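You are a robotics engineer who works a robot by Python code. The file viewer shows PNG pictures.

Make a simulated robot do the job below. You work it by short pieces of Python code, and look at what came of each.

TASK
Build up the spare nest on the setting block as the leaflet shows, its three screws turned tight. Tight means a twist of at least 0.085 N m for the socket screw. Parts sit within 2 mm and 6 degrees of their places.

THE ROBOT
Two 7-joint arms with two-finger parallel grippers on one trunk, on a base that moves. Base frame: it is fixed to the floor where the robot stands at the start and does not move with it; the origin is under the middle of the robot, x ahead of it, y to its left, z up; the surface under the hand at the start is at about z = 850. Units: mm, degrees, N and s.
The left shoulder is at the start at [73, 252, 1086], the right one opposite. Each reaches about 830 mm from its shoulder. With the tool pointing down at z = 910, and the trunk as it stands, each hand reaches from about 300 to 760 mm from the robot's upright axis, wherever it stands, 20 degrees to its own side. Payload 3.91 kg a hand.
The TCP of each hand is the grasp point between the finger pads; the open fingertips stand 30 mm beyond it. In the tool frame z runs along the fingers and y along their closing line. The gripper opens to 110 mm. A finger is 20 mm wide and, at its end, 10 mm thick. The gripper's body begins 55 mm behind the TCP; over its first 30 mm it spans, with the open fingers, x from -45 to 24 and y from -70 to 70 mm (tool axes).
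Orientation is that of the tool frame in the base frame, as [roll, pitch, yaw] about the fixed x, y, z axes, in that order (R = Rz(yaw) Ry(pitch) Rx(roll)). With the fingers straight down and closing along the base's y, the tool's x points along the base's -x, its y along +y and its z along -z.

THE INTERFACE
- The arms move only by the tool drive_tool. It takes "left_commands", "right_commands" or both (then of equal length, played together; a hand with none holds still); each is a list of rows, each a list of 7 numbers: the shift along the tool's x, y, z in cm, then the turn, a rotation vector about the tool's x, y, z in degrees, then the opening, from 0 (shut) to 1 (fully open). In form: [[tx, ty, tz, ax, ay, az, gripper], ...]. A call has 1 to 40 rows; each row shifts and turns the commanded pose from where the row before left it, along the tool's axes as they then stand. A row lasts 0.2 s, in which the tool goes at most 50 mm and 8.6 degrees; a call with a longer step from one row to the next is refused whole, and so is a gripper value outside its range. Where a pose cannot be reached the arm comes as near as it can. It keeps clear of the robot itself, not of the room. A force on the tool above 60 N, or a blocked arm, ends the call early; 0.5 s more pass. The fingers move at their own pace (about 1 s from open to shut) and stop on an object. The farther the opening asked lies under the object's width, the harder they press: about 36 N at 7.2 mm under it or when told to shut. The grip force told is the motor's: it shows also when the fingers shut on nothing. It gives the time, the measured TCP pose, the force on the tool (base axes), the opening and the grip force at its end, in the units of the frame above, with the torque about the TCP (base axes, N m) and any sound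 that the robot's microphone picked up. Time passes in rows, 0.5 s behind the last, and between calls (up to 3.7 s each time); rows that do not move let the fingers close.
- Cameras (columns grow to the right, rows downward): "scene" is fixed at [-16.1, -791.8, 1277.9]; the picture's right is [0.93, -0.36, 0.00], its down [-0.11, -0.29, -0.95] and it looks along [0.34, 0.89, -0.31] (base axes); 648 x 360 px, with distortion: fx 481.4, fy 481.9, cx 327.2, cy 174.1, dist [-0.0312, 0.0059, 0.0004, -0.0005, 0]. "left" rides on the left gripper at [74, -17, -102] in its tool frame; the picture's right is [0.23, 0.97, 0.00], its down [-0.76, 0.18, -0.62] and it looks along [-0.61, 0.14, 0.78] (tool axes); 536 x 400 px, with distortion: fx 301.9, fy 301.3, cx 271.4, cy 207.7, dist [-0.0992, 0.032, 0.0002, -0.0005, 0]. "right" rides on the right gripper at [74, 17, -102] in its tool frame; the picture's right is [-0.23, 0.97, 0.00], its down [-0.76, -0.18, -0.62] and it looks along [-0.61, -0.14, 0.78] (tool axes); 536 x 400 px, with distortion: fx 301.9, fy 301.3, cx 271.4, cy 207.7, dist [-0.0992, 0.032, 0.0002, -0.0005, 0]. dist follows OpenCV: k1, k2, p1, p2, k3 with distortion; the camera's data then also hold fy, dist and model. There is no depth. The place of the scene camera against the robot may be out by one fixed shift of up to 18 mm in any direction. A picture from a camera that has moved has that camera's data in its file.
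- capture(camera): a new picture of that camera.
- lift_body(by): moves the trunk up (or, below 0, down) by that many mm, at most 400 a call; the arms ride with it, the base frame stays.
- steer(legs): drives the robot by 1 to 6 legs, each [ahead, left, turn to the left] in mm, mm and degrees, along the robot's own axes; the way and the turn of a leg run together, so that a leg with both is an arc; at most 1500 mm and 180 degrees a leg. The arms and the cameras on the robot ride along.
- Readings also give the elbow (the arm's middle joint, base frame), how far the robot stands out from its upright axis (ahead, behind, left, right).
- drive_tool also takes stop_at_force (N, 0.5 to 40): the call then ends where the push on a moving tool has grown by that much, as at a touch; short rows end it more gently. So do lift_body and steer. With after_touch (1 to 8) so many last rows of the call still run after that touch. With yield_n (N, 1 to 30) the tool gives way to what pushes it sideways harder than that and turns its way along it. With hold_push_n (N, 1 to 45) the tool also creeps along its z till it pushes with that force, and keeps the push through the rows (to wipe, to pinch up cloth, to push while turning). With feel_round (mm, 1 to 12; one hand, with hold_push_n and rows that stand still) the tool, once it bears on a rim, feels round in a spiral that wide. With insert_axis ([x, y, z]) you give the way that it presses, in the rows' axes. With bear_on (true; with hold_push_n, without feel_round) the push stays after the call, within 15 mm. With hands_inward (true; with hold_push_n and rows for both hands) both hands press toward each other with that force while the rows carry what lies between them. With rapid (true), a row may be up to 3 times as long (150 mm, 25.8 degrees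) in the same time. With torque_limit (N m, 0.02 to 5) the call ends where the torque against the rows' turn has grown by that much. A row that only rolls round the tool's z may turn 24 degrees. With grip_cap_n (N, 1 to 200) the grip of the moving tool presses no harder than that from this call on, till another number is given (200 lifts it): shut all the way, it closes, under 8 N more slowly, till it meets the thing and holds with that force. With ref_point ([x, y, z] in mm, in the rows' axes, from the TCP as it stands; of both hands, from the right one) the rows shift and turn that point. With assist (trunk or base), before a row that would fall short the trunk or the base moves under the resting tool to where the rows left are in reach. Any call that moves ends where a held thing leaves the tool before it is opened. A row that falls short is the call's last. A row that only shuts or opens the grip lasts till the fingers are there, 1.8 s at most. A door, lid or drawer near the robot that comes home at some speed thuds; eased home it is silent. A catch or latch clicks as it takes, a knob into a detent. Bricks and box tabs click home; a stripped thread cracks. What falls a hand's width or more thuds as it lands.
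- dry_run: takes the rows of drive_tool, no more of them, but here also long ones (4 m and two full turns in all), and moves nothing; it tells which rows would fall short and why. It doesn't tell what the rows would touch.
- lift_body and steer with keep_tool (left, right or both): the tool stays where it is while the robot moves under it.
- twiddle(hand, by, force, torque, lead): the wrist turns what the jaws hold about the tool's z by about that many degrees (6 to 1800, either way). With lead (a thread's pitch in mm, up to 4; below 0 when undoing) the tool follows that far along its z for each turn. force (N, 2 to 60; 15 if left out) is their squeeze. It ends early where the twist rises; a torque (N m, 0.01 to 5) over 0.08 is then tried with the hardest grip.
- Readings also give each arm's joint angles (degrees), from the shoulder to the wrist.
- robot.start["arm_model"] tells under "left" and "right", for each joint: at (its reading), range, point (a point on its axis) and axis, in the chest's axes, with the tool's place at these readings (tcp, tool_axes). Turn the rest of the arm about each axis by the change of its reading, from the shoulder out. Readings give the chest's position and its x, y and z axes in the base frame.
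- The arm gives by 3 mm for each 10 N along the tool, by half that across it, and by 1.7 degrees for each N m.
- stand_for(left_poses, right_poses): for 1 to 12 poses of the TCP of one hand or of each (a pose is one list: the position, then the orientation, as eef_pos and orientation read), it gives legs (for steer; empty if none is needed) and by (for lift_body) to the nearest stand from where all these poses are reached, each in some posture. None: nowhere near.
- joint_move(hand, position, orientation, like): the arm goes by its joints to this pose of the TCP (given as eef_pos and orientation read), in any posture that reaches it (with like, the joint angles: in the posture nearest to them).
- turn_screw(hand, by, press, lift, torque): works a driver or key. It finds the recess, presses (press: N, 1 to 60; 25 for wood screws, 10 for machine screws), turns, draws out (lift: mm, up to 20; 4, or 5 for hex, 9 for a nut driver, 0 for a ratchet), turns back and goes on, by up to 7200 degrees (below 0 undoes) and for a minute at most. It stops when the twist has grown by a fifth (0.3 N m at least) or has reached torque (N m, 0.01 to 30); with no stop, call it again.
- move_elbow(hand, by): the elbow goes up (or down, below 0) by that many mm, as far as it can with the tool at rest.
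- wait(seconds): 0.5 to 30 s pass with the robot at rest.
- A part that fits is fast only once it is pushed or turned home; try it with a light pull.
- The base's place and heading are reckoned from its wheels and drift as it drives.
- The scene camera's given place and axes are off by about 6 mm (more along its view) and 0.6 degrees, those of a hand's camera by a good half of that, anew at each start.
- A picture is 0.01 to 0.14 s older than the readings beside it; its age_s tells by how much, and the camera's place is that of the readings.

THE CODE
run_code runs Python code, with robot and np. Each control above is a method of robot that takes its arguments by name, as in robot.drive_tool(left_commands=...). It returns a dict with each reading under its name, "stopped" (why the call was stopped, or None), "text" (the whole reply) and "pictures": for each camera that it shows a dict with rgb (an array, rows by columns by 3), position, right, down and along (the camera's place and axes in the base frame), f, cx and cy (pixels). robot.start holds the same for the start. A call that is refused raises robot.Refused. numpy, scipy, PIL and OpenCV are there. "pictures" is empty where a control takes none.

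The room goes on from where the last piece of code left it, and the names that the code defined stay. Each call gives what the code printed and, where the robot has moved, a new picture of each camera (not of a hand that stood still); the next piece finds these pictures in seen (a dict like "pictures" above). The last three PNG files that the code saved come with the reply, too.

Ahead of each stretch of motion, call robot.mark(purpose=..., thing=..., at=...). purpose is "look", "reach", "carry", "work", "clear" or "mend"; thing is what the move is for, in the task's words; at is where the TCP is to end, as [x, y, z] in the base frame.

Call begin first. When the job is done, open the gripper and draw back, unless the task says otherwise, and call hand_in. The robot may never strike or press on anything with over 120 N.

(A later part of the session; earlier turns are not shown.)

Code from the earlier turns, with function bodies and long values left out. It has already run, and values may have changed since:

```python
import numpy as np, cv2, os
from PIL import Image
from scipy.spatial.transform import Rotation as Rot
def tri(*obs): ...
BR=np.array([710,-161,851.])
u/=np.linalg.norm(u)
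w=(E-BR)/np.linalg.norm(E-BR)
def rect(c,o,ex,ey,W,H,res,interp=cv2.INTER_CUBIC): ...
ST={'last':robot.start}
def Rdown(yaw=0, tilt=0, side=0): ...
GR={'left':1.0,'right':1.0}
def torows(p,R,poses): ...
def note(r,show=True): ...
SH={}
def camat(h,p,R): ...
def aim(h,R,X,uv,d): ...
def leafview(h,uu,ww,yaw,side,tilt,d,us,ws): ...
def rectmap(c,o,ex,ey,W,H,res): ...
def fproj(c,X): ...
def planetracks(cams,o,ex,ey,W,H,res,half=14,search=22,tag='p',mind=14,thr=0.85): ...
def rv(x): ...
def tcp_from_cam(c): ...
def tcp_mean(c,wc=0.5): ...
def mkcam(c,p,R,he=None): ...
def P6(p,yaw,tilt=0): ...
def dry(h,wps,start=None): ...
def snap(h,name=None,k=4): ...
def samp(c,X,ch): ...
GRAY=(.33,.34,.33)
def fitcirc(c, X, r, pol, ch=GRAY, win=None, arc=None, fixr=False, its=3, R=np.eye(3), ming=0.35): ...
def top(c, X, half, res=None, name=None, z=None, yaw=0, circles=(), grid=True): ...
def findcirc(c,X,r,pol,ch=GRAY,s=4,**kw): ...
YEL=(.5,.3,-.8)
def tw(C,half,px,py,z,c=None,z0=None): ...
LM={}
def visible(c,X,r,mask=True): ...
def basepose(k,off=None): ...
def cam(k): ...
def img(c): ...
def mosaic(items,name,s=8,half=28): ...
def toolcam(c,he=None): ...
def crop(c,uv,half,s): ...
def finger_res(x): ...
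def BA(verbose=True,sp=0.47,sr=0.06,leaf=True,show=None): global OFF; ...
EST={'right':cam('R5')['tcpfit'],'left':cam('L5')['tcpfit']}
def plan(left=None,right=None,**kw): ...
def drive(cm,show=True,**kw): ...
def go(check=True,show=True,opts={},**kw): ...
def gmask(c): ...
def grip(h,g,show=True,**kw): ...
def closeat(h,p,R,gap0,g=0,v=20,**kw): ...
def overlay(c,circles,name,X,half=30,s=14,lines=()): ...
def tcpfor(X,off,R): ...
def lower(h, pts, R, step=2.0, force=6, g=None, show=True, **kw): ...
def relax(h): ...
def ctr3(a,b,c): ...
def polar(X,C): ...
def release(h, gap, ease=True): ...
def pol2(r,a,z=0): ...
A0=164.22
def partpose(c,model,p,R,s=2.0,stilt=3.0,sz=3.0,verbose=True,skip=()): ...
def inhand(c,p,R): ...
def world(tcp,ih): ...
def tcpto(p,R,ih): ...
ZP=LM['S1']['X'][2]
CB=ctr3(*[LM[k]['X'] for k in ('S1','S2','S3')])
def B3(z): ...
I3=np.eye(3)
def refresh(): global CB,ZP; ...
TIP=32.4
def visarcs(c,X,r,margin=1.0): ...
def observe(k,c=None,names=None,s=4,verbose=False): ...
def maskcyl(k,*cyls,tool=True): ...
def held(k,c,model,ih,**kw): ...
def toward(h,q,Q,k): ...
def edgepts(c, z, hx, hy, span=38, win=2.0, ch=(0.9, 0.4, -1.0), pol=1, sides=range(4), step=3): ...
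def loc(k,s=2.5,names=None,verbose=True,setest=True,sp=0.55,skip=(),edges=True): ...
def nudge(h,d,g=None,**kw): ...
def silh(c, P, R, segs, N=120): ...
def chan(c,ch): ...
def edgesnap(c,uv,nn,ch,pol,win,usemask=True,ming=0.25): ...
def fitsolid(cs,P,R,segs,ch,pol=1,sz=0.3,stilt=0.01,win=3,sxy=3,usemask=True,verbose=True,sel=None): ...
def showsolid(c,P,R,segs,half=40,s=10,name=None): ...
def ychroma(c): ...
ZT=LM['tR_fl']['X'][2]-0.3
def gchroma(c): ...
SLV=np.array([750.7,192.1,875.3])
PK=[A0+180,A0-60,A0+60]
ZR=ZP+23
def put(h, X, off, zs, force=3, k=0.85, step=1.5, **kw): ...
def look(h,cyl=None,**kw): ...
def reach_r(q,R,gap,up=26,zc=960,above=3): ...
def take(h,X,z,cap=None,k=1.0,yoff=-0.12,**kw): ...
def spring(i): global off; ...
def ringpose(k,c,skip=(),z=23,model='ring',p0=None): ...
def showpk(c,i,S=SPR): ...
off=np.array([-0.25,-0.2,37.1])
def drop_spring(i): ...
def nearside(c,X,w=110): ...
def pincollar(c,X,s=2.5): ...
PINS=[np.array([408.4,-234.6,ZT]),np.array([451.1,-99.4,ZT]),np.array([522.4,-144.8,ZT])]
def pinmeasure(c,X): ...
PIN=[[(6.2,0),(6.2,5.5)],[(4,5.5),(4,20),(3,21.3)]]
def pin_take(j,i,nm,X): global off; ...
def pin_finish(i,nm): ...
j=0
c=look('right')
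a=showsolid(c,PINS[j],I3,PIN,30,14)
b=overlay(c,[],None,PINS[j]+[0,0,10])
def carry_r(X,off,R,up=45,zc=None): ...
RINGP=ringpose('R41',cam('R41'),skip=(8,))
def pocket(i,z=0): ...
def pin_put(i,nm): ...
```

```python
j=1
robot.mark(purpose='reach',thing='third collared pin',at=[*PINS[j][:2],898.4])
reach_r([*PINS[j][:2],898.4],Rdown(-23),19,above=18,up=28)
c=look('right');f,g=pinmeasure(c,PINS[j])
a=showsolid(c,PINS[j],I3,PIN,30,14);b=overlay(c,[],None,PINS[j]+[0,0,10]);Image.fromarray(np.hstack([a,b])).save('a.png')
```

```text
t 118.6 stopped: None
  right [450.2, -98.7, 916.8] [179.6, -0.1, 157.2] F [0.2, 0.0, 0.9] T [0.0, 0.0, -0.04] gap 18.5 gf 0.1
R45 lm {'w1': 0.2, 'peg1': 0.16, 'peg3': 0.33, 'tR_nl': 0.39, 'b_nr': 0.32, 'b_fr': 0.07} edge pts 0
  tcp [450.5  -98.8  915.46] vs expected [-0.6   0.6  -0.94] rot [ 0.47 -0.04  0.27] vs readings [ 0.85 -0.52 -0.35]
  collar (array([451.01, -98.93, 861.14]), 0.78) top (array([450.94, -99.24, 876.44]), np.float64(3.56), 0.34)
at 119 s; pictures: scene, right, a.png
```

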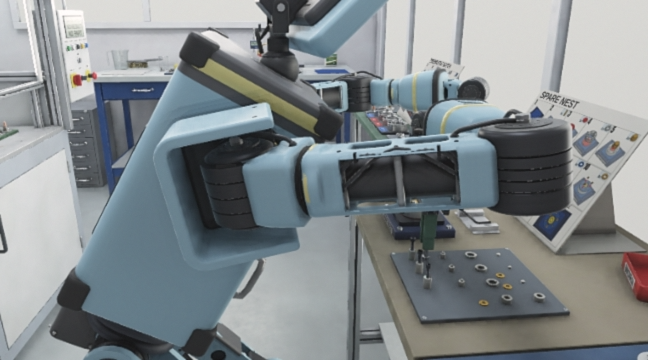

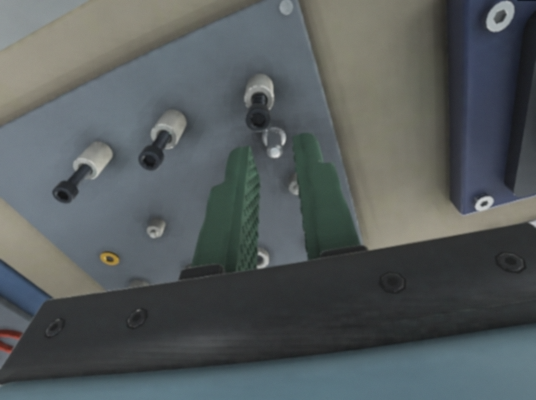

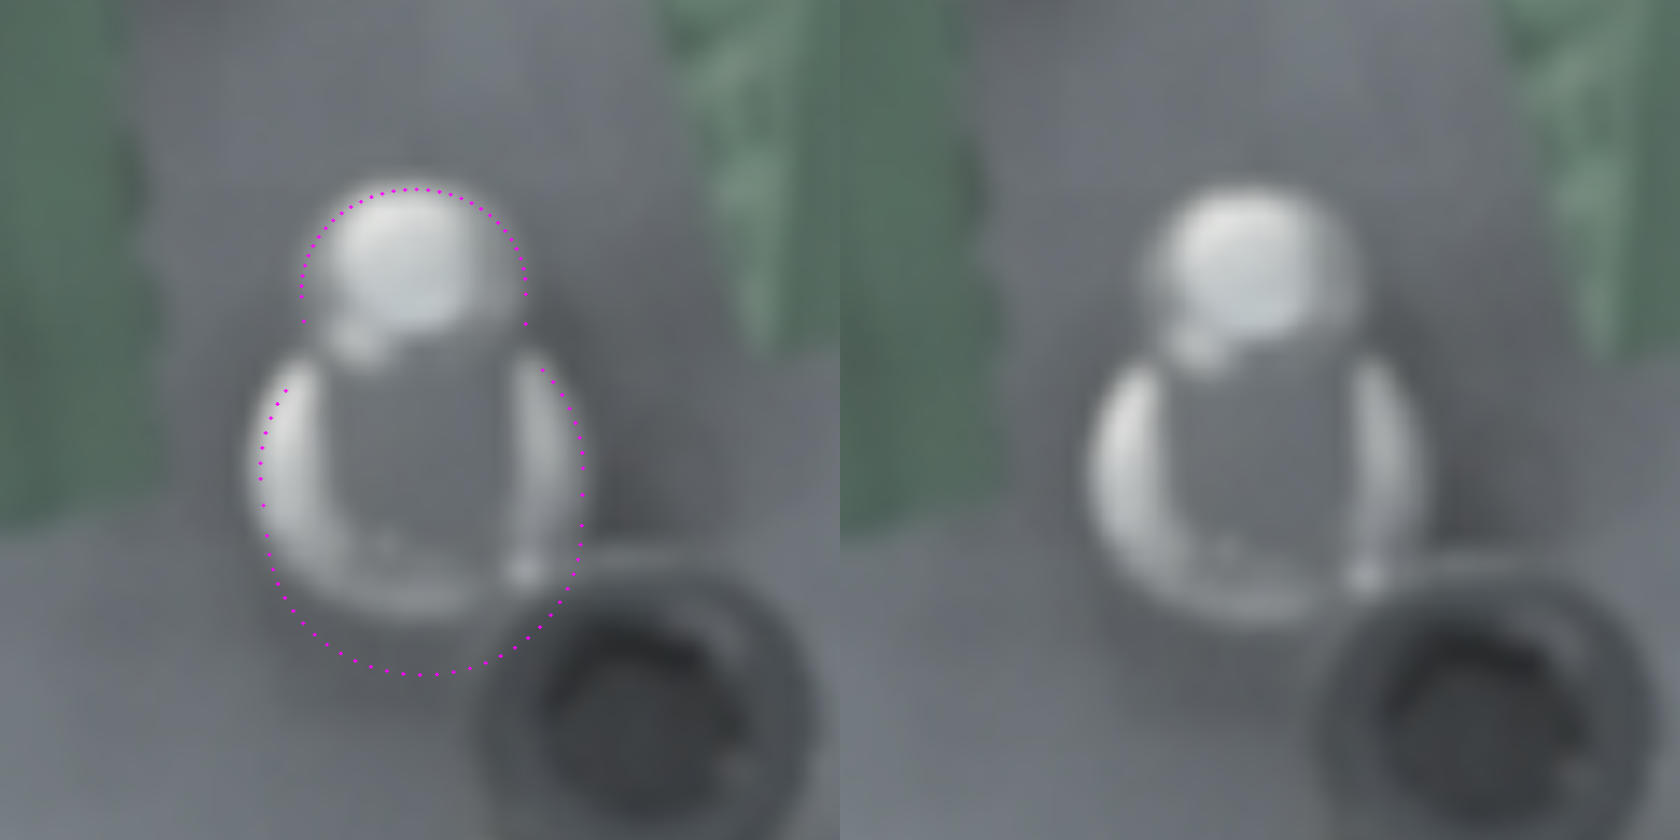

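```python
pin_take(1,1,'third collared pin',np.array([451.03,-99.15,ZT]))
```

```text
t 120.4 stopped: None
  right [452.9, -100.4, 899.5] [179.6, -0.1, 156.8] F [0.1, -0.4, 0.7] T [0.01, -0.01, 0.02] gap 6.7 gf 26.1
R46 lm {'w1': 0.29, 'peg1': 0.07, 'tR_nl': 0.08, 'b_fr': 0.17} edge pts 0
  tcp [452.24 -99.79 898.13] vs expected [ 1.16 -0.76 -0.27] rot [-0.09  0.06 -0.41] vs readings [-0.01  0.02 -0.53]
in hand [ 1.24 -0.14 42.49]
t 122.8 stopped: None
  right [517.4, 88.5, 949.2] [179.9, 0.3, 122.3] F [-0.3, -0.5, -1.0] T [-0.04, 0.0, 0.02] gap 6.7 gf 26.7
R47 lm {'tR_nl': 0.06, 'b_nr': 0.15, 'b_nl': 0.16, 'b_fl': 0.06} edge pts 66
  tcp [518.67  88.11 948.4 ] vs expected [ 0.08  0.38 -0.24] rot [-0.16 -0.18  0.21] vs readings [ 1.06  0.35 -0.35]
  part [525.49  58.55 900.16] rot [ 0.    0.   -0.01] res {0: 0.0}
   ring off centre [ 0.1  -0.01] top over plate 23.00
tip - pocket [0.21 0.25 5.75]
top None collar [ 1.48 -0.26 36.99]
at 123 s; pictures: scene, right, a.png
```

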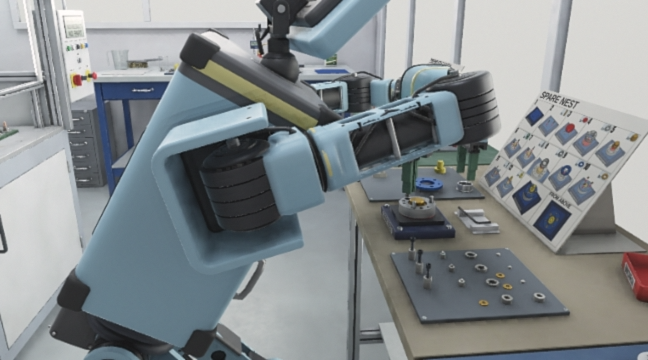

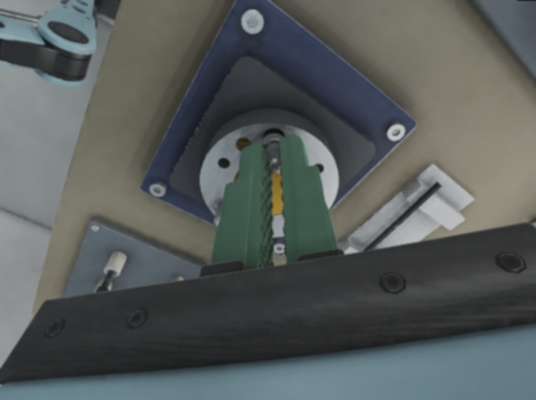

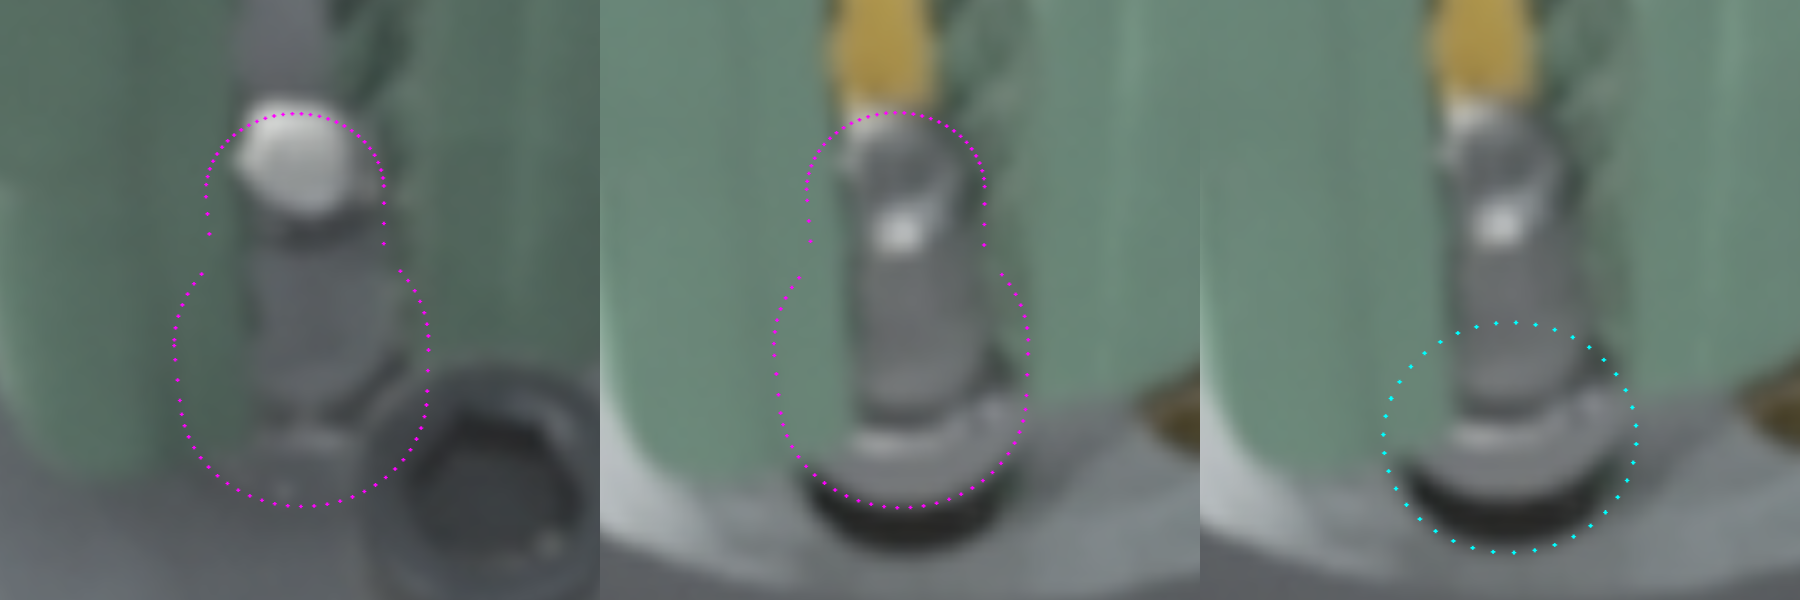

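```python
pin_put(1,'third collared pin')
```

```text
t 123.7 stopped: None
  right [516.2, 87.7, 944.9] [179.9, 0.3, 122.3] F [0.3, 0.3, -0.2] T [-0.01, 0.02, -0.02] gap 6.7 gf 26.3
R48 lm {'tR_nl': 0.02, 'b_nr': 0.14, 'b_nl': 0.28, 'b_fl': 0.15} edge pts 65
  tcp [518.03  88.27 944.47] vs expected [-0.44  0.4  -0.19] rot [-0.06 -0.03  0.04] vs readings [ 1.03  0.75 -0.17]
tip - pocket [-0.41  0.37  1.81]
t 125.4 stopped: None
  right [517.7, 86.7, 935.3] [179.9, 0.3, 122.3] F [0.6, 0.5, 0.9] T [0.02, 0.0, -0.02] gap 6.6 gf 25.5
R49 lm {'tR_nl': 0.08, 'b_nr': 0.31, 'b_nl': 0.47, 'b_fl': 0.21} edge pts 65
  tcp [518.2   87.65 934.89] vs expected [-0.03 -0.43  0.53] rot [0.14 0.03 0.04] vs readings [0.25 0.27 0.34]
tip - pocket [-0.26 -0.15 -7.77]
at 126 s; pictures: scene, right, a.png
```

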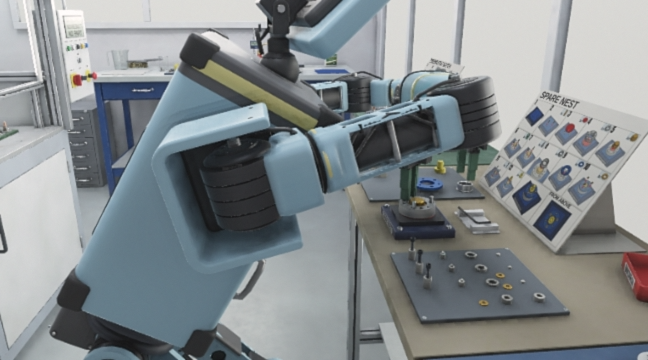

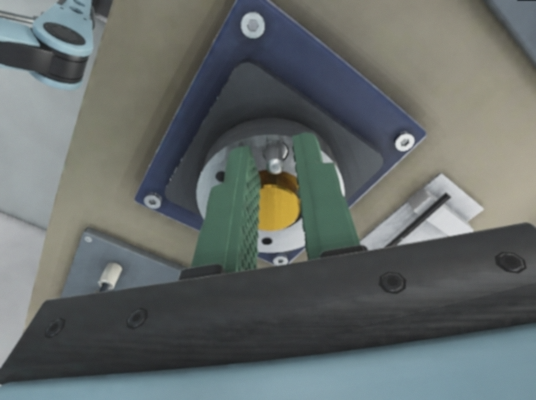

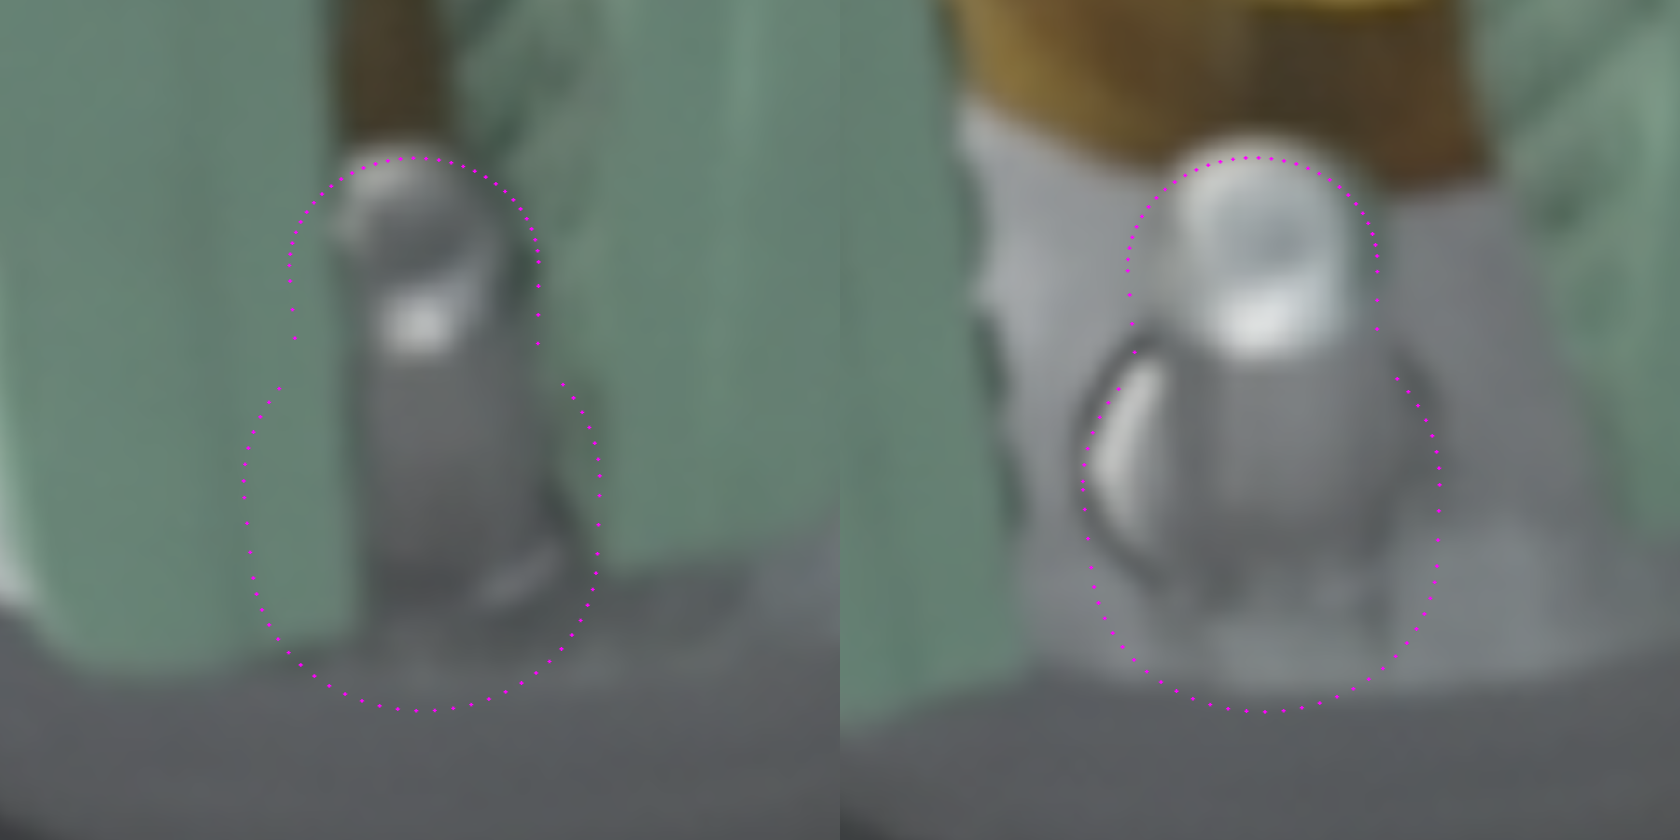

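```python
ims=[rect(SH[k],BR+u*250+w*187,-u,-w,84,92,0.14) for k in ('R2','L2','R3')]
Image.fromarray(np.hstack(ims)).save('a.png')
l25=cam('L25')
ob=[]
for k in ('L25','L20','L21','L5'):
    c=cam(k);f=findcirc(c,SLV,19,1,GRAY,s=1.5);g=findcirc(c,SLV,16.6,-1,GRAY,s=1.5);print(k,f['X'],f['r'],f['inl'],g['X'],g['r'],g['inl']);ob.append((c,*(f['uv']+g['uv'])/2))
print(tri(*ob))
SLV=tri(*ob)[0]
ims=[overlay(cam(k),[(SLV,19),((SLV[0],SLV[1],ZT),20.7,(0,255,255)),((SLV[0],SLV[1],ZT+3),20.7,(0,255,0))],None,SLV-[0,0,10],50,8) for k in ('L25','L20')]
Image.fromarray(np.hstack(ims)).save('b.png')
```

```text
L25 [751.95 190.87 875.3 ] 18.83539379078581 0.885 [751.51 191.07 875.3 ] 16.262590084877807 0.745
L20 [751.22 192.79 875.3 ] 18.4396562139075 0.71 [751.04 192.49 875.3 ] 16.05313982843629 0.7487179487179487
L21 [750.89 192.99 875.3 ] 18.42041791354234 0.57 [750.97 192.98 875.3 ] 15.965541704711404 0.505
L5 [751.12 191.91 875.3 ] 18.951538052036756 0.9308176100628931 [750.77 191.9  875.3 ] 16.07739296576233 0.8920863309352518
(array([752.95, 191.04, 873.22]), [0.15, 0.06, 0.12, 0.08])
at 126 s; pictures: a.png, b.png
```

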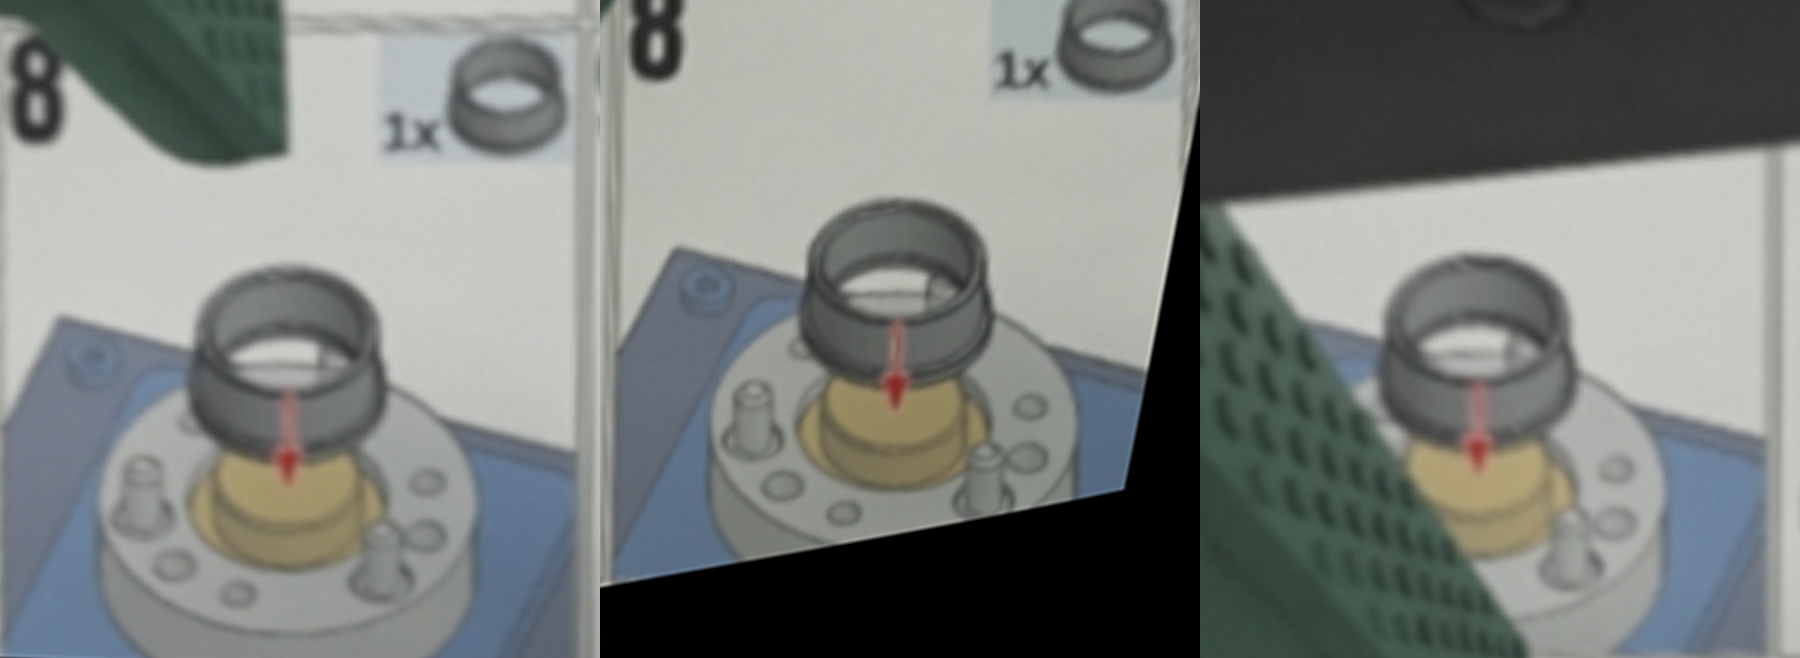

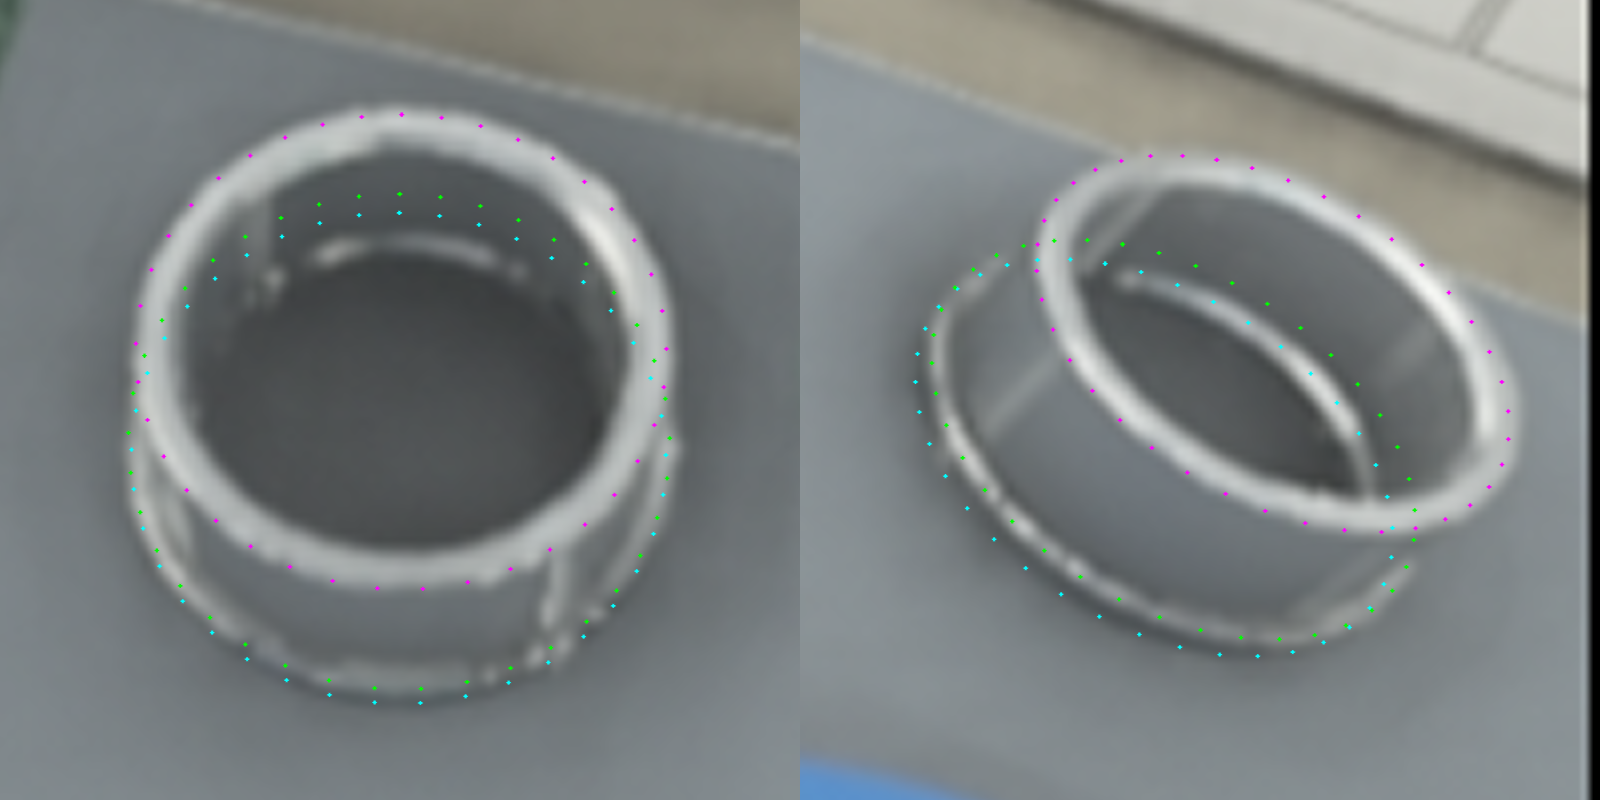

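```python
BA(show=[]);refresh();ZR=ZP+23;ZT=LM['tR_fl']['X'][2]-0.3
EST['right']=cam('R50')['tcpfit'];EST['left']=cam('L25')['tcpfit']
ob=[]
for k in ('L25','L20','L21','L5'):
    c=cam(k);f=findcirc(c,SLV,19,1,GRAY,s=1);g=findcirc(c,SLV,16.3,-1,GRAY,s=1);ob.append((c,*(f['uv']+g['uv'])/2))
SLV=tri(*ob)[0];print(SLV,ZP,CB,ZT,[LM[k]['X'] for k in ('w1','w2','w3')])
p,R0_=EST['right'];W3=LM['w3']['X'];Rl=Rdown(-14)
ql=np.array([SLV[0],SLV[1],SLV[2]-8+TIP])-Rl@[2.5,0.27,0]
robot.mark(purpose='reach',thing='steel sleeve',at=list(ql))
go(right=[(p+[0,0,28],None,None),(p+[3,-45,30],Rdown(-52),None),(W3+[0,8,75],Rdown(-16),24/110),(W3+[0,0,52],Rdown(-16),24/110)],
   left=[(ql+[0,0,3],Rl,50/110)],blend=13)
cr=look('right');c=look('left')
f=findcirc(c,SLV,19,1,GRAY,s=1);g=findcirc(c,SLV,16.3,-1,GRAY,s=1);print(f['X'],g['X'],inhand(c,(f['X']+g['X'])/2,I3)[0])
mosaic([(cr,W3),(c,SLV-[0,0,10])],'a.png',8,55)
```

```text
cost 401.5 dof 1036 it 3 R [-4.25 -3.07  6.75 -0.3  -0.35  0.3 ] L [ 4.13  1.25 -0.29  0.1   0.33  0.11] sd [0.12 0.1  0.16 0.02 0.04 0.02]
[752.7  191.13 873.41] 877.4832059114916 [525.15  58.65] 855.9589912644155 [array([ 457.75, -260.64,  857.29]), array([ 527.32, -235.  ,  857.29]), array([ 540.54, -200.82,  857.31])]
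t 128.4 stopped: None
  left [755.4, 191.4, 900.6] [180.0, 0.0, 166.1] F [-0.3, -0.2, -0.2] T [0.0, -0.01, -0.04] gap 50.2 gf 0.1
  right [539.2, -200.7, 909.5] [-180.0, 0.1, 163.7] F [-0.1, 0.3, -0.2] T [0.01, -0.01, 0.01] gap 23.4 gf 0.0
R51 lm {'w1': 0.05, 'w2': 0.04, 'w3': 0.11, 'h1': 0.07, 'h2': 0.2, 'h3': 0.17, 'tR_fl': 0.08, 'tR_fr': 0.1} edge pts 0
  tcp [ 539.59 -201.74  910.28] vs expected [-0.96 -0.92  0.97] rot [-0.06  0.03 -0.24] vs readings [0.26 0.09 0.23]
L26 lm {'tL_fl': 0.1, 'blue_p1': 0.09, 'blue_s1': 0.51} edge pts 0
  tcp [755.35 190.55 901.  ] vs expected [0.29 0.29 0.19] rot [0.1  0.   0.07] vs readings [ 0.4  -0.69  0.3 ]
[753.02 190.8  873.41] [752.56 190.75 873.41] [ 2.52 -0.45 27.59]
at 128 s; pictures: scene, right, left, a.png
```

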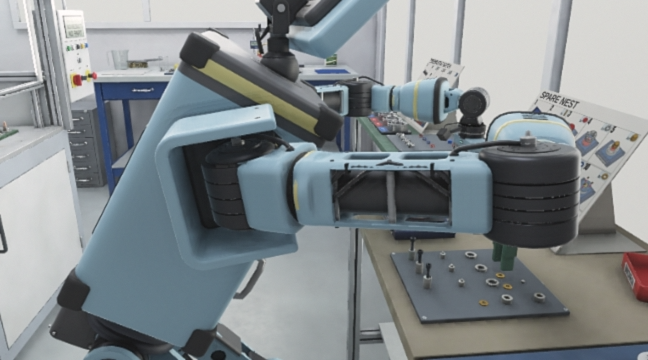

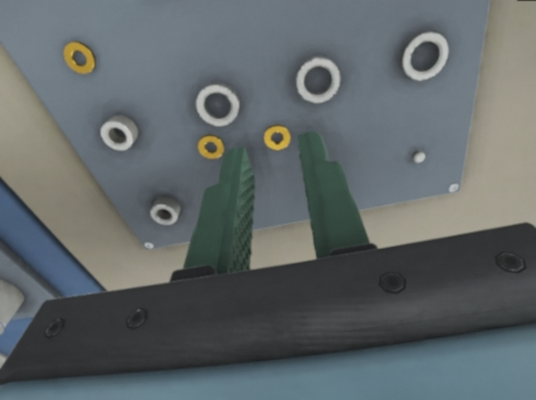

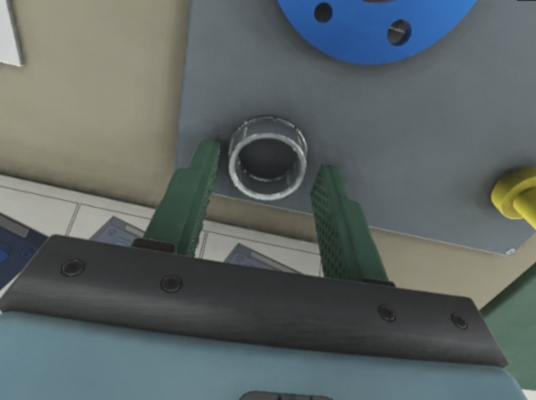

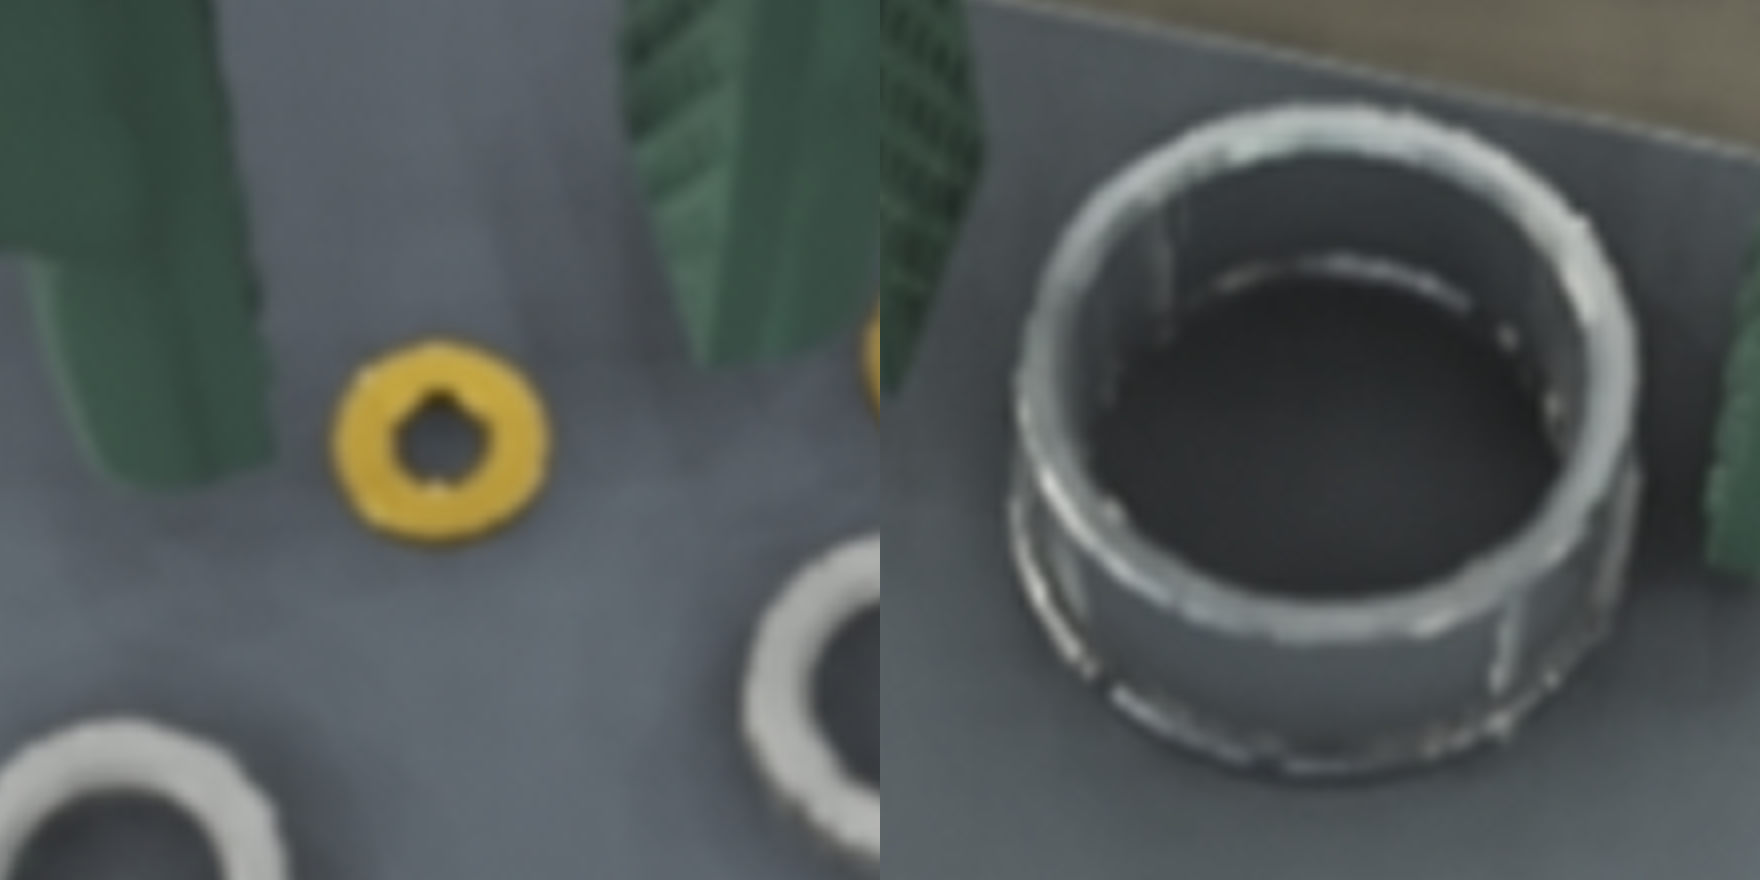

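```python
TIP=32.2
X=(f['X']+g['X'])/2;p,R=EST['left'];q=np.array([X[0],X[1],SLV[2]-8+TIP])-R@[2.5,0.2,0]*[1,1,0]
drive({'left_commands':torows(p,R,[(q,R,GR['left']),(q,R,GR['left']),(q,R,0)])})
assert 35<ST['last']['left_finger_gap']<39
c=look('left')
def sleevefit(c,X):
    f=fitcirc(c,X,19,1,GRAY,win=1.2);g=fitcirc(c,X,16.3,-1,GRAY,win=1.2)
    print('  sleeve outer',inhand(c,f['X'],I3)[0],'%.2f %.2f'%(f['r'],f['inl']),'inner',inhand(c,g['X'],I3)[0],'%.2f %.2f'%(g['r'],g['inl']));return (f['X']+g['X'])/2
Xs=sleevefit(c,X);off=inhand(c,Xs-[0,0,17.6],I3)[0];print(off)
p,R=EST['left'];Q=Rdown(A0-180);q=tcpfor(B3(ZP+36),off,Q)
robot.mark(purpose='carry',thing='steel sleeve',at=list(q-[0,0,17]))
go(left=[(p+[0,0,40],None,None),(p+[-30,-18,76],None,None),(q+[6,4,20],Q,None),(q,Q,None)],blend=12)
c=look('left',cyl=[(off,22,24,43)])
p,R=EST['left'];Xs=sleevefit(c,p+R@(off-[0,0,17.6]))
f=fitcirc(c,B3(ZP+30),15,1,YEL,arc=[(120,210)],fixr=True);print('boss',f and f['X'][:2]-CB)
print('foot - centre',p+R@off-B3(ZP+30))
a=overlay(c,[(p+R@off,20.7),(p+R@(off-[0,0,17.6]),19),(B3(ZP+30),15.2,(0,255,255))],None,B3(ZP+40),70,6);b=overlay(c,[],None,B3(ZP+40),70,6);Image.fromarray(np.hstack([a,b])).save('a.png')
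```

```text
t 129.8 stopped: None
  left [754.7, 191.9, 898.2] [180.0, 0.0, 166.1] F [0.8, 0.4, -0.9] T [0.01, -0.01, 0.03] gap 37.3 gf 35.4
L27 lm {'tL_fl': 0.09, 'blue_p1': 0.13, 'blue_s1': 0.55} edge pts 0
  tcp [755.63 189.22 897.85] vs expected [ 0.46 -0.76  0.24] rot [-0.03  0.01 -0.  ] vs readings [ 0.65 -1.49 -0.19]
  sleeve outer [ 3.02  0.46 24.44] 19.28 0.69 inner [ 3.37  0.32 24.44] 16.40 0.75
[ 3.19  0.37 42.04]
t 132.3 stopped: None
  left [527.9, 58.7, 952.8] [-179.9, 0.2, 164.4] F [1.1, -0.1, -0.1] T [-0.02, 0.02, -0.03] gap 37.3 gf 35.7
L28 lm {'tL_fl': 0.22, 'blue_o': 0.1, 'blue_p1': 0.12, 'blue_p2': 0.15, 'blue_p3': 0.13, 'blue_s1': 0.06, 'blue_s2': 0.05, 'blue_s3': 0.25, 'h3': 0.02, 'peg3': 0.57, 'tR_fl': 0.2, 'tL_nr': 0.05, 'b_nr': 0.22, 'b_nl': 0.14, 'b_fr': 0.09} edge pts 63
  tcp [527.21  58.58 953.75] vs expected [-0.91  1.15 -1.77] rot [-0.18 -0.13  0.09] vs readings [-0.9   0.46  0.74]
  sleeve outer [ 2.88  0.77 24.44] 19.22 0.51 inner [ 3.1   0.25 24.44] 16.24 0.43
boss None
foot - centre [-0.81  1.01  4.22]
at 132 s; pictures: scene, left, a.png
```

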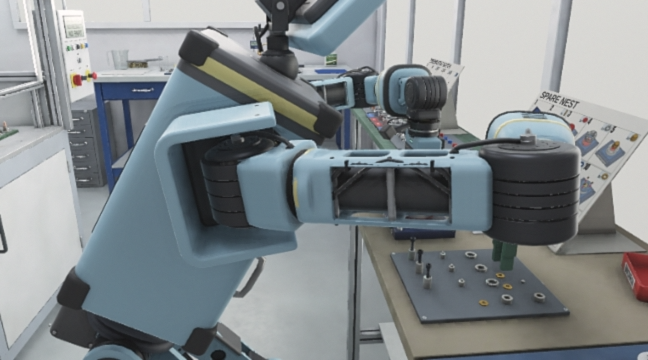

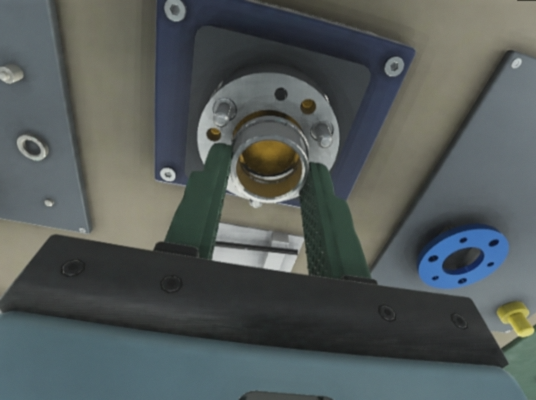

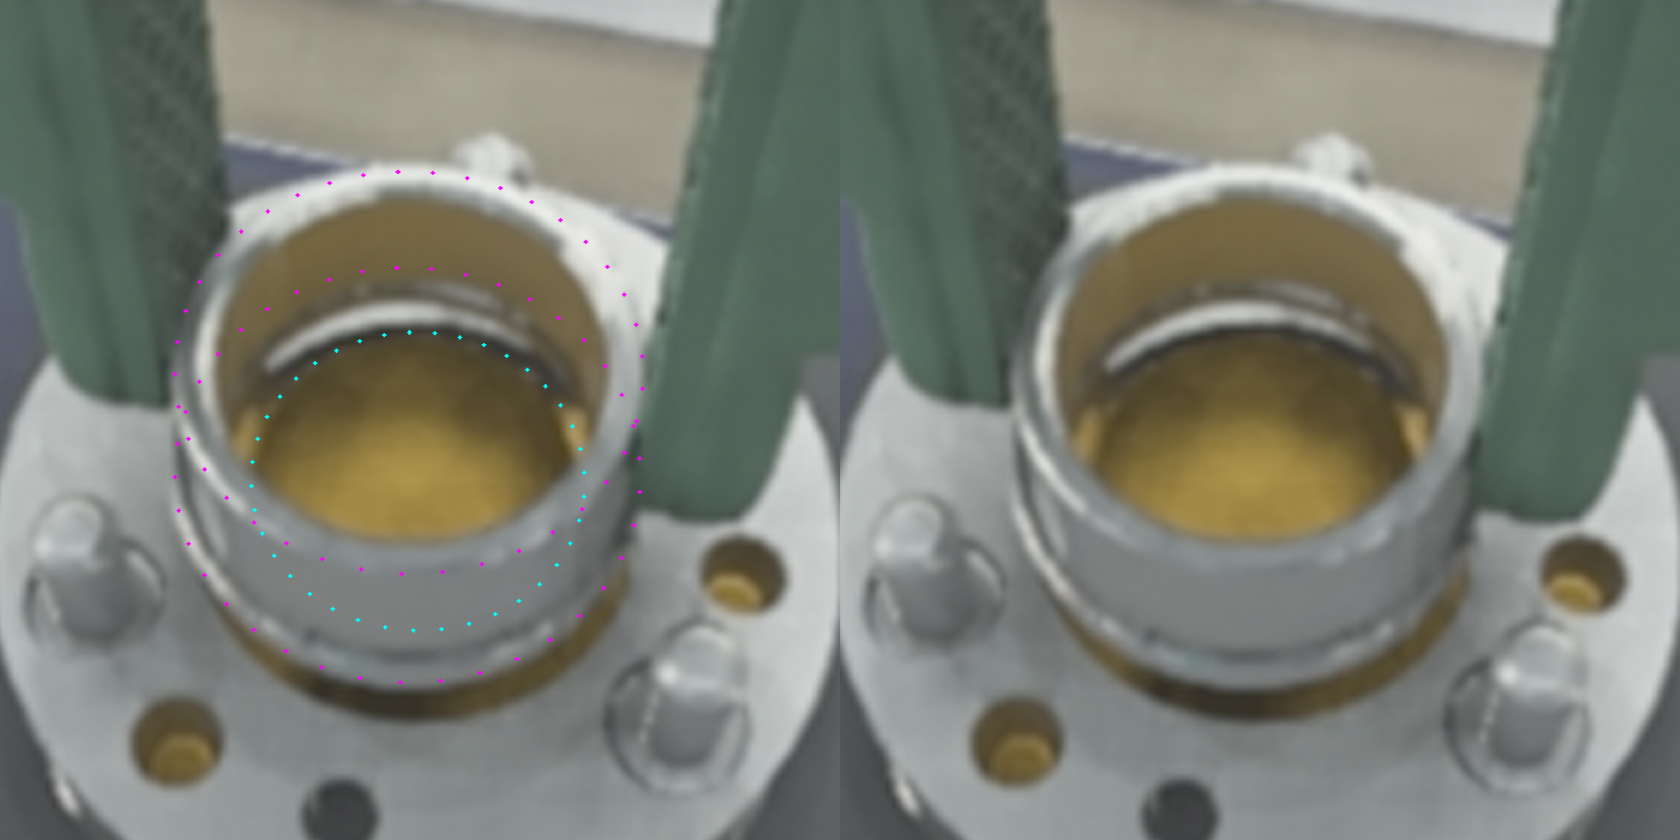

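```python
off=np.array([3.2,0.35,42.1])
RINGP=ringpose('L28',c,skip=(8,5,6,7)) or RINGP
CC=np.r_[RINGP[0][:2],0]
put('left',CC+[0,0,ZP+30],off,[1.5],step=2,k=0.9)
c=look('left',cyl=[(off,22,24,43)]);p,R=EST['left'];print('foot - centre',p+R@off-CC-[0,0,ZP+30])
r=put('left',CC+[0,0,ZP+30],off,[0.3,-11.8],k=0.55,force=5)
c=look('left',cyl=[(off,22,24,43)]);p,R=EST['left'];print('foot - centre',p+R@off-CC-[0,0,ZP+30])
Xs=sleevefit(c,p+R@(off-[0,0,17.6]))
a=overlay(c,[(p+R@(off-[0,0,17.6]),19.3)],None,B3(ZP+30),70,6);b=overlay(c,[],None,B3(ZP+30),70,6);Image.fromarray(np.hstack([a,b])).save('a.png')
```

```text
part [525.2   58.66 900.37] rot [-0.03 -0.01  0.17] res {0: 0.03, 3: 0.04}
   ring off centre [0.06 0.01] top over plate 22.88
t 133.2 stopped: None
  left [526.6, 57.3, 951.6] [-179.9, 0.2, 164.4] F [0.8, -0.5, -0.7] T [0.0, 0.0, -0.02] gap 37.3 gf 35.6
L29 lm {'tL_fl': 0.45, 'blue_o': 0.08, 'blue_p1': 0.07, 'blue_p2': 0.2, 'blue_p3': 0.12, 'blue_s1': 0.02, 'blue_s2': 0.03, 'blue_s3': 0.17, 'h3': 0.04, 'peg3': 0.66, 'tR_fl': 0.3, 'tL_nr': 0.01, 'b_nr': 0.22, 'b_nl': 0.12, 'b_fr': 0.06} edge pts 63
  tcp [527.89  57.55 951.92] vs expected [-0.11 -0.14  0.83] rot [-0.01  0.   -0.02] vs readings [ 0.32  0.46 -0.21]
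foot - centre [-0.2  -0.05  2.33]
t 135.7 stopped: None
  left [527.6, 57.8, 938.8] [-179.9, 0.2, 164.4] F [0.0, -0.4, -0.5] T [0.01, 0.01, 0.0] gap 37.3 gf 35.7
L30 lm {'tL_fl': 0.34, 'blue_o': 0.15, 'blue_p2': 0.1, 'blue_p3': 0.19, 'blue_s2': 0.04, 'blue_s3': 0.29, 'h3': 0.06, 'b_nr': 0.22, 'b_nl': 0.09, 'b_fr': 0.02} edge pts 66
  tcp [528.29  57.42 938.5 ] vs expected [ 0.29 -0.16  0.7 ] rot [-0.01 -0.01  0.01] vs readings [-0.09 -0.53  0.04]
foot - centre [  0.21  -0.19 -11.1 ]
  sleeve outer [ 2.9   0.73 24.5 ] 19.20 0.53 inner [ 3.07  0.26 24.5 ] 16.25 0.43
at 136 s; pictures: scene, left, a.png
```

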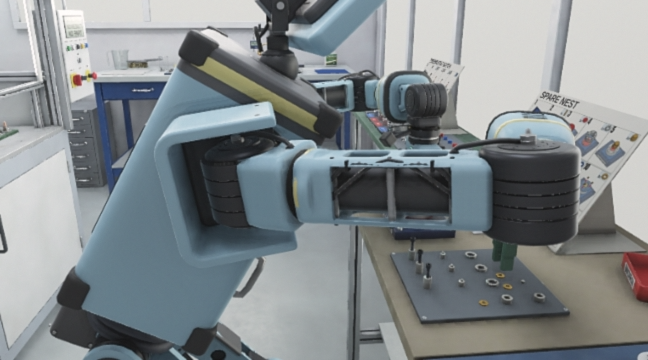

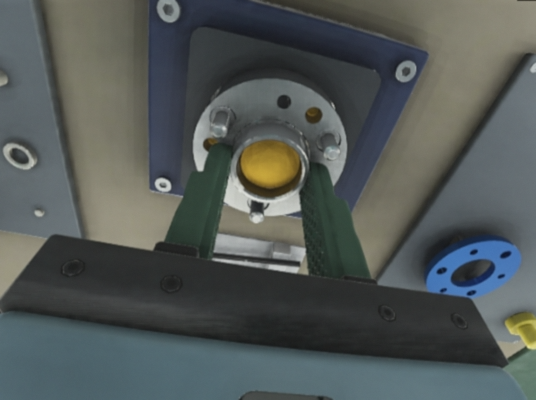

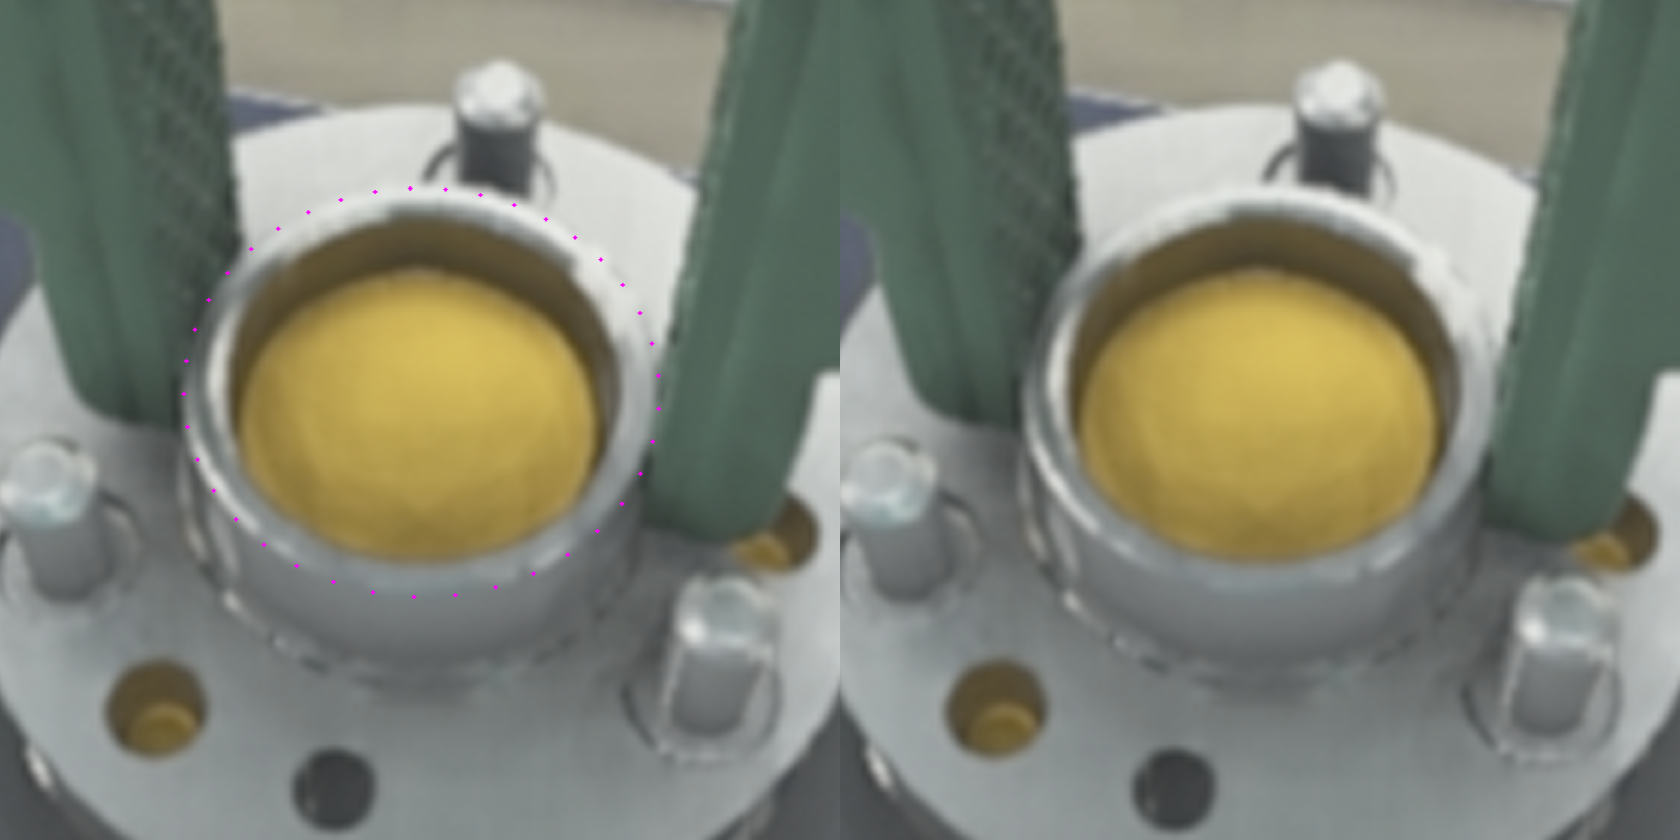

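```python
p,R=EST['left']
lower('left',[p-[0,0,2.4]],R,step=0.8,force=4)
c=look('left',cyl=[(off,22,24,43)]);p,R=EST['left'];print('foot - centre',p+R@off-CC-[0,0,ZP+30])
```

```text
t 137.1 stopped: stopped in row 3 (left hand): the force on the tool changed by as much as was asked; the commanded pose now lies on the row's line, as far along as the tool got
  left [527.5, 57.8, 938.5] [-179.9, 0.2, 164.4] F [0.7, -0.7, 1.0] T [0.03, 0.04, -0.02] gap 37.3 gf 35.6
   * ["stopped in row 3 (left hand): the force on the tool changed by as much as was asked; the commanded pose now lies on the row's line, as far along as the tool got"]
L31 lm {'tL_fl': 0.15, 'blue_o': 0.17, 'blue_p2': 0.13, 'blue_p3': 0.14, 'blue_s2': 0.08, 'blue_s3': 0.26, 'h3': 0.14, 'b_nr': 0.27, 'b_nl': 0.05, 'b_fr': 0.06} edge pts 66
  tcp [528.28  57.42 938.19] vs expected [ 0.78 -0.38 -0.31] rot [-0.02  0.04 -0.1 ] vs readings [-0.02 -0.5   0.03]
foot - centre [  0.18  -0.16 -11.4 ]
at 137 s; pictures: scene
```

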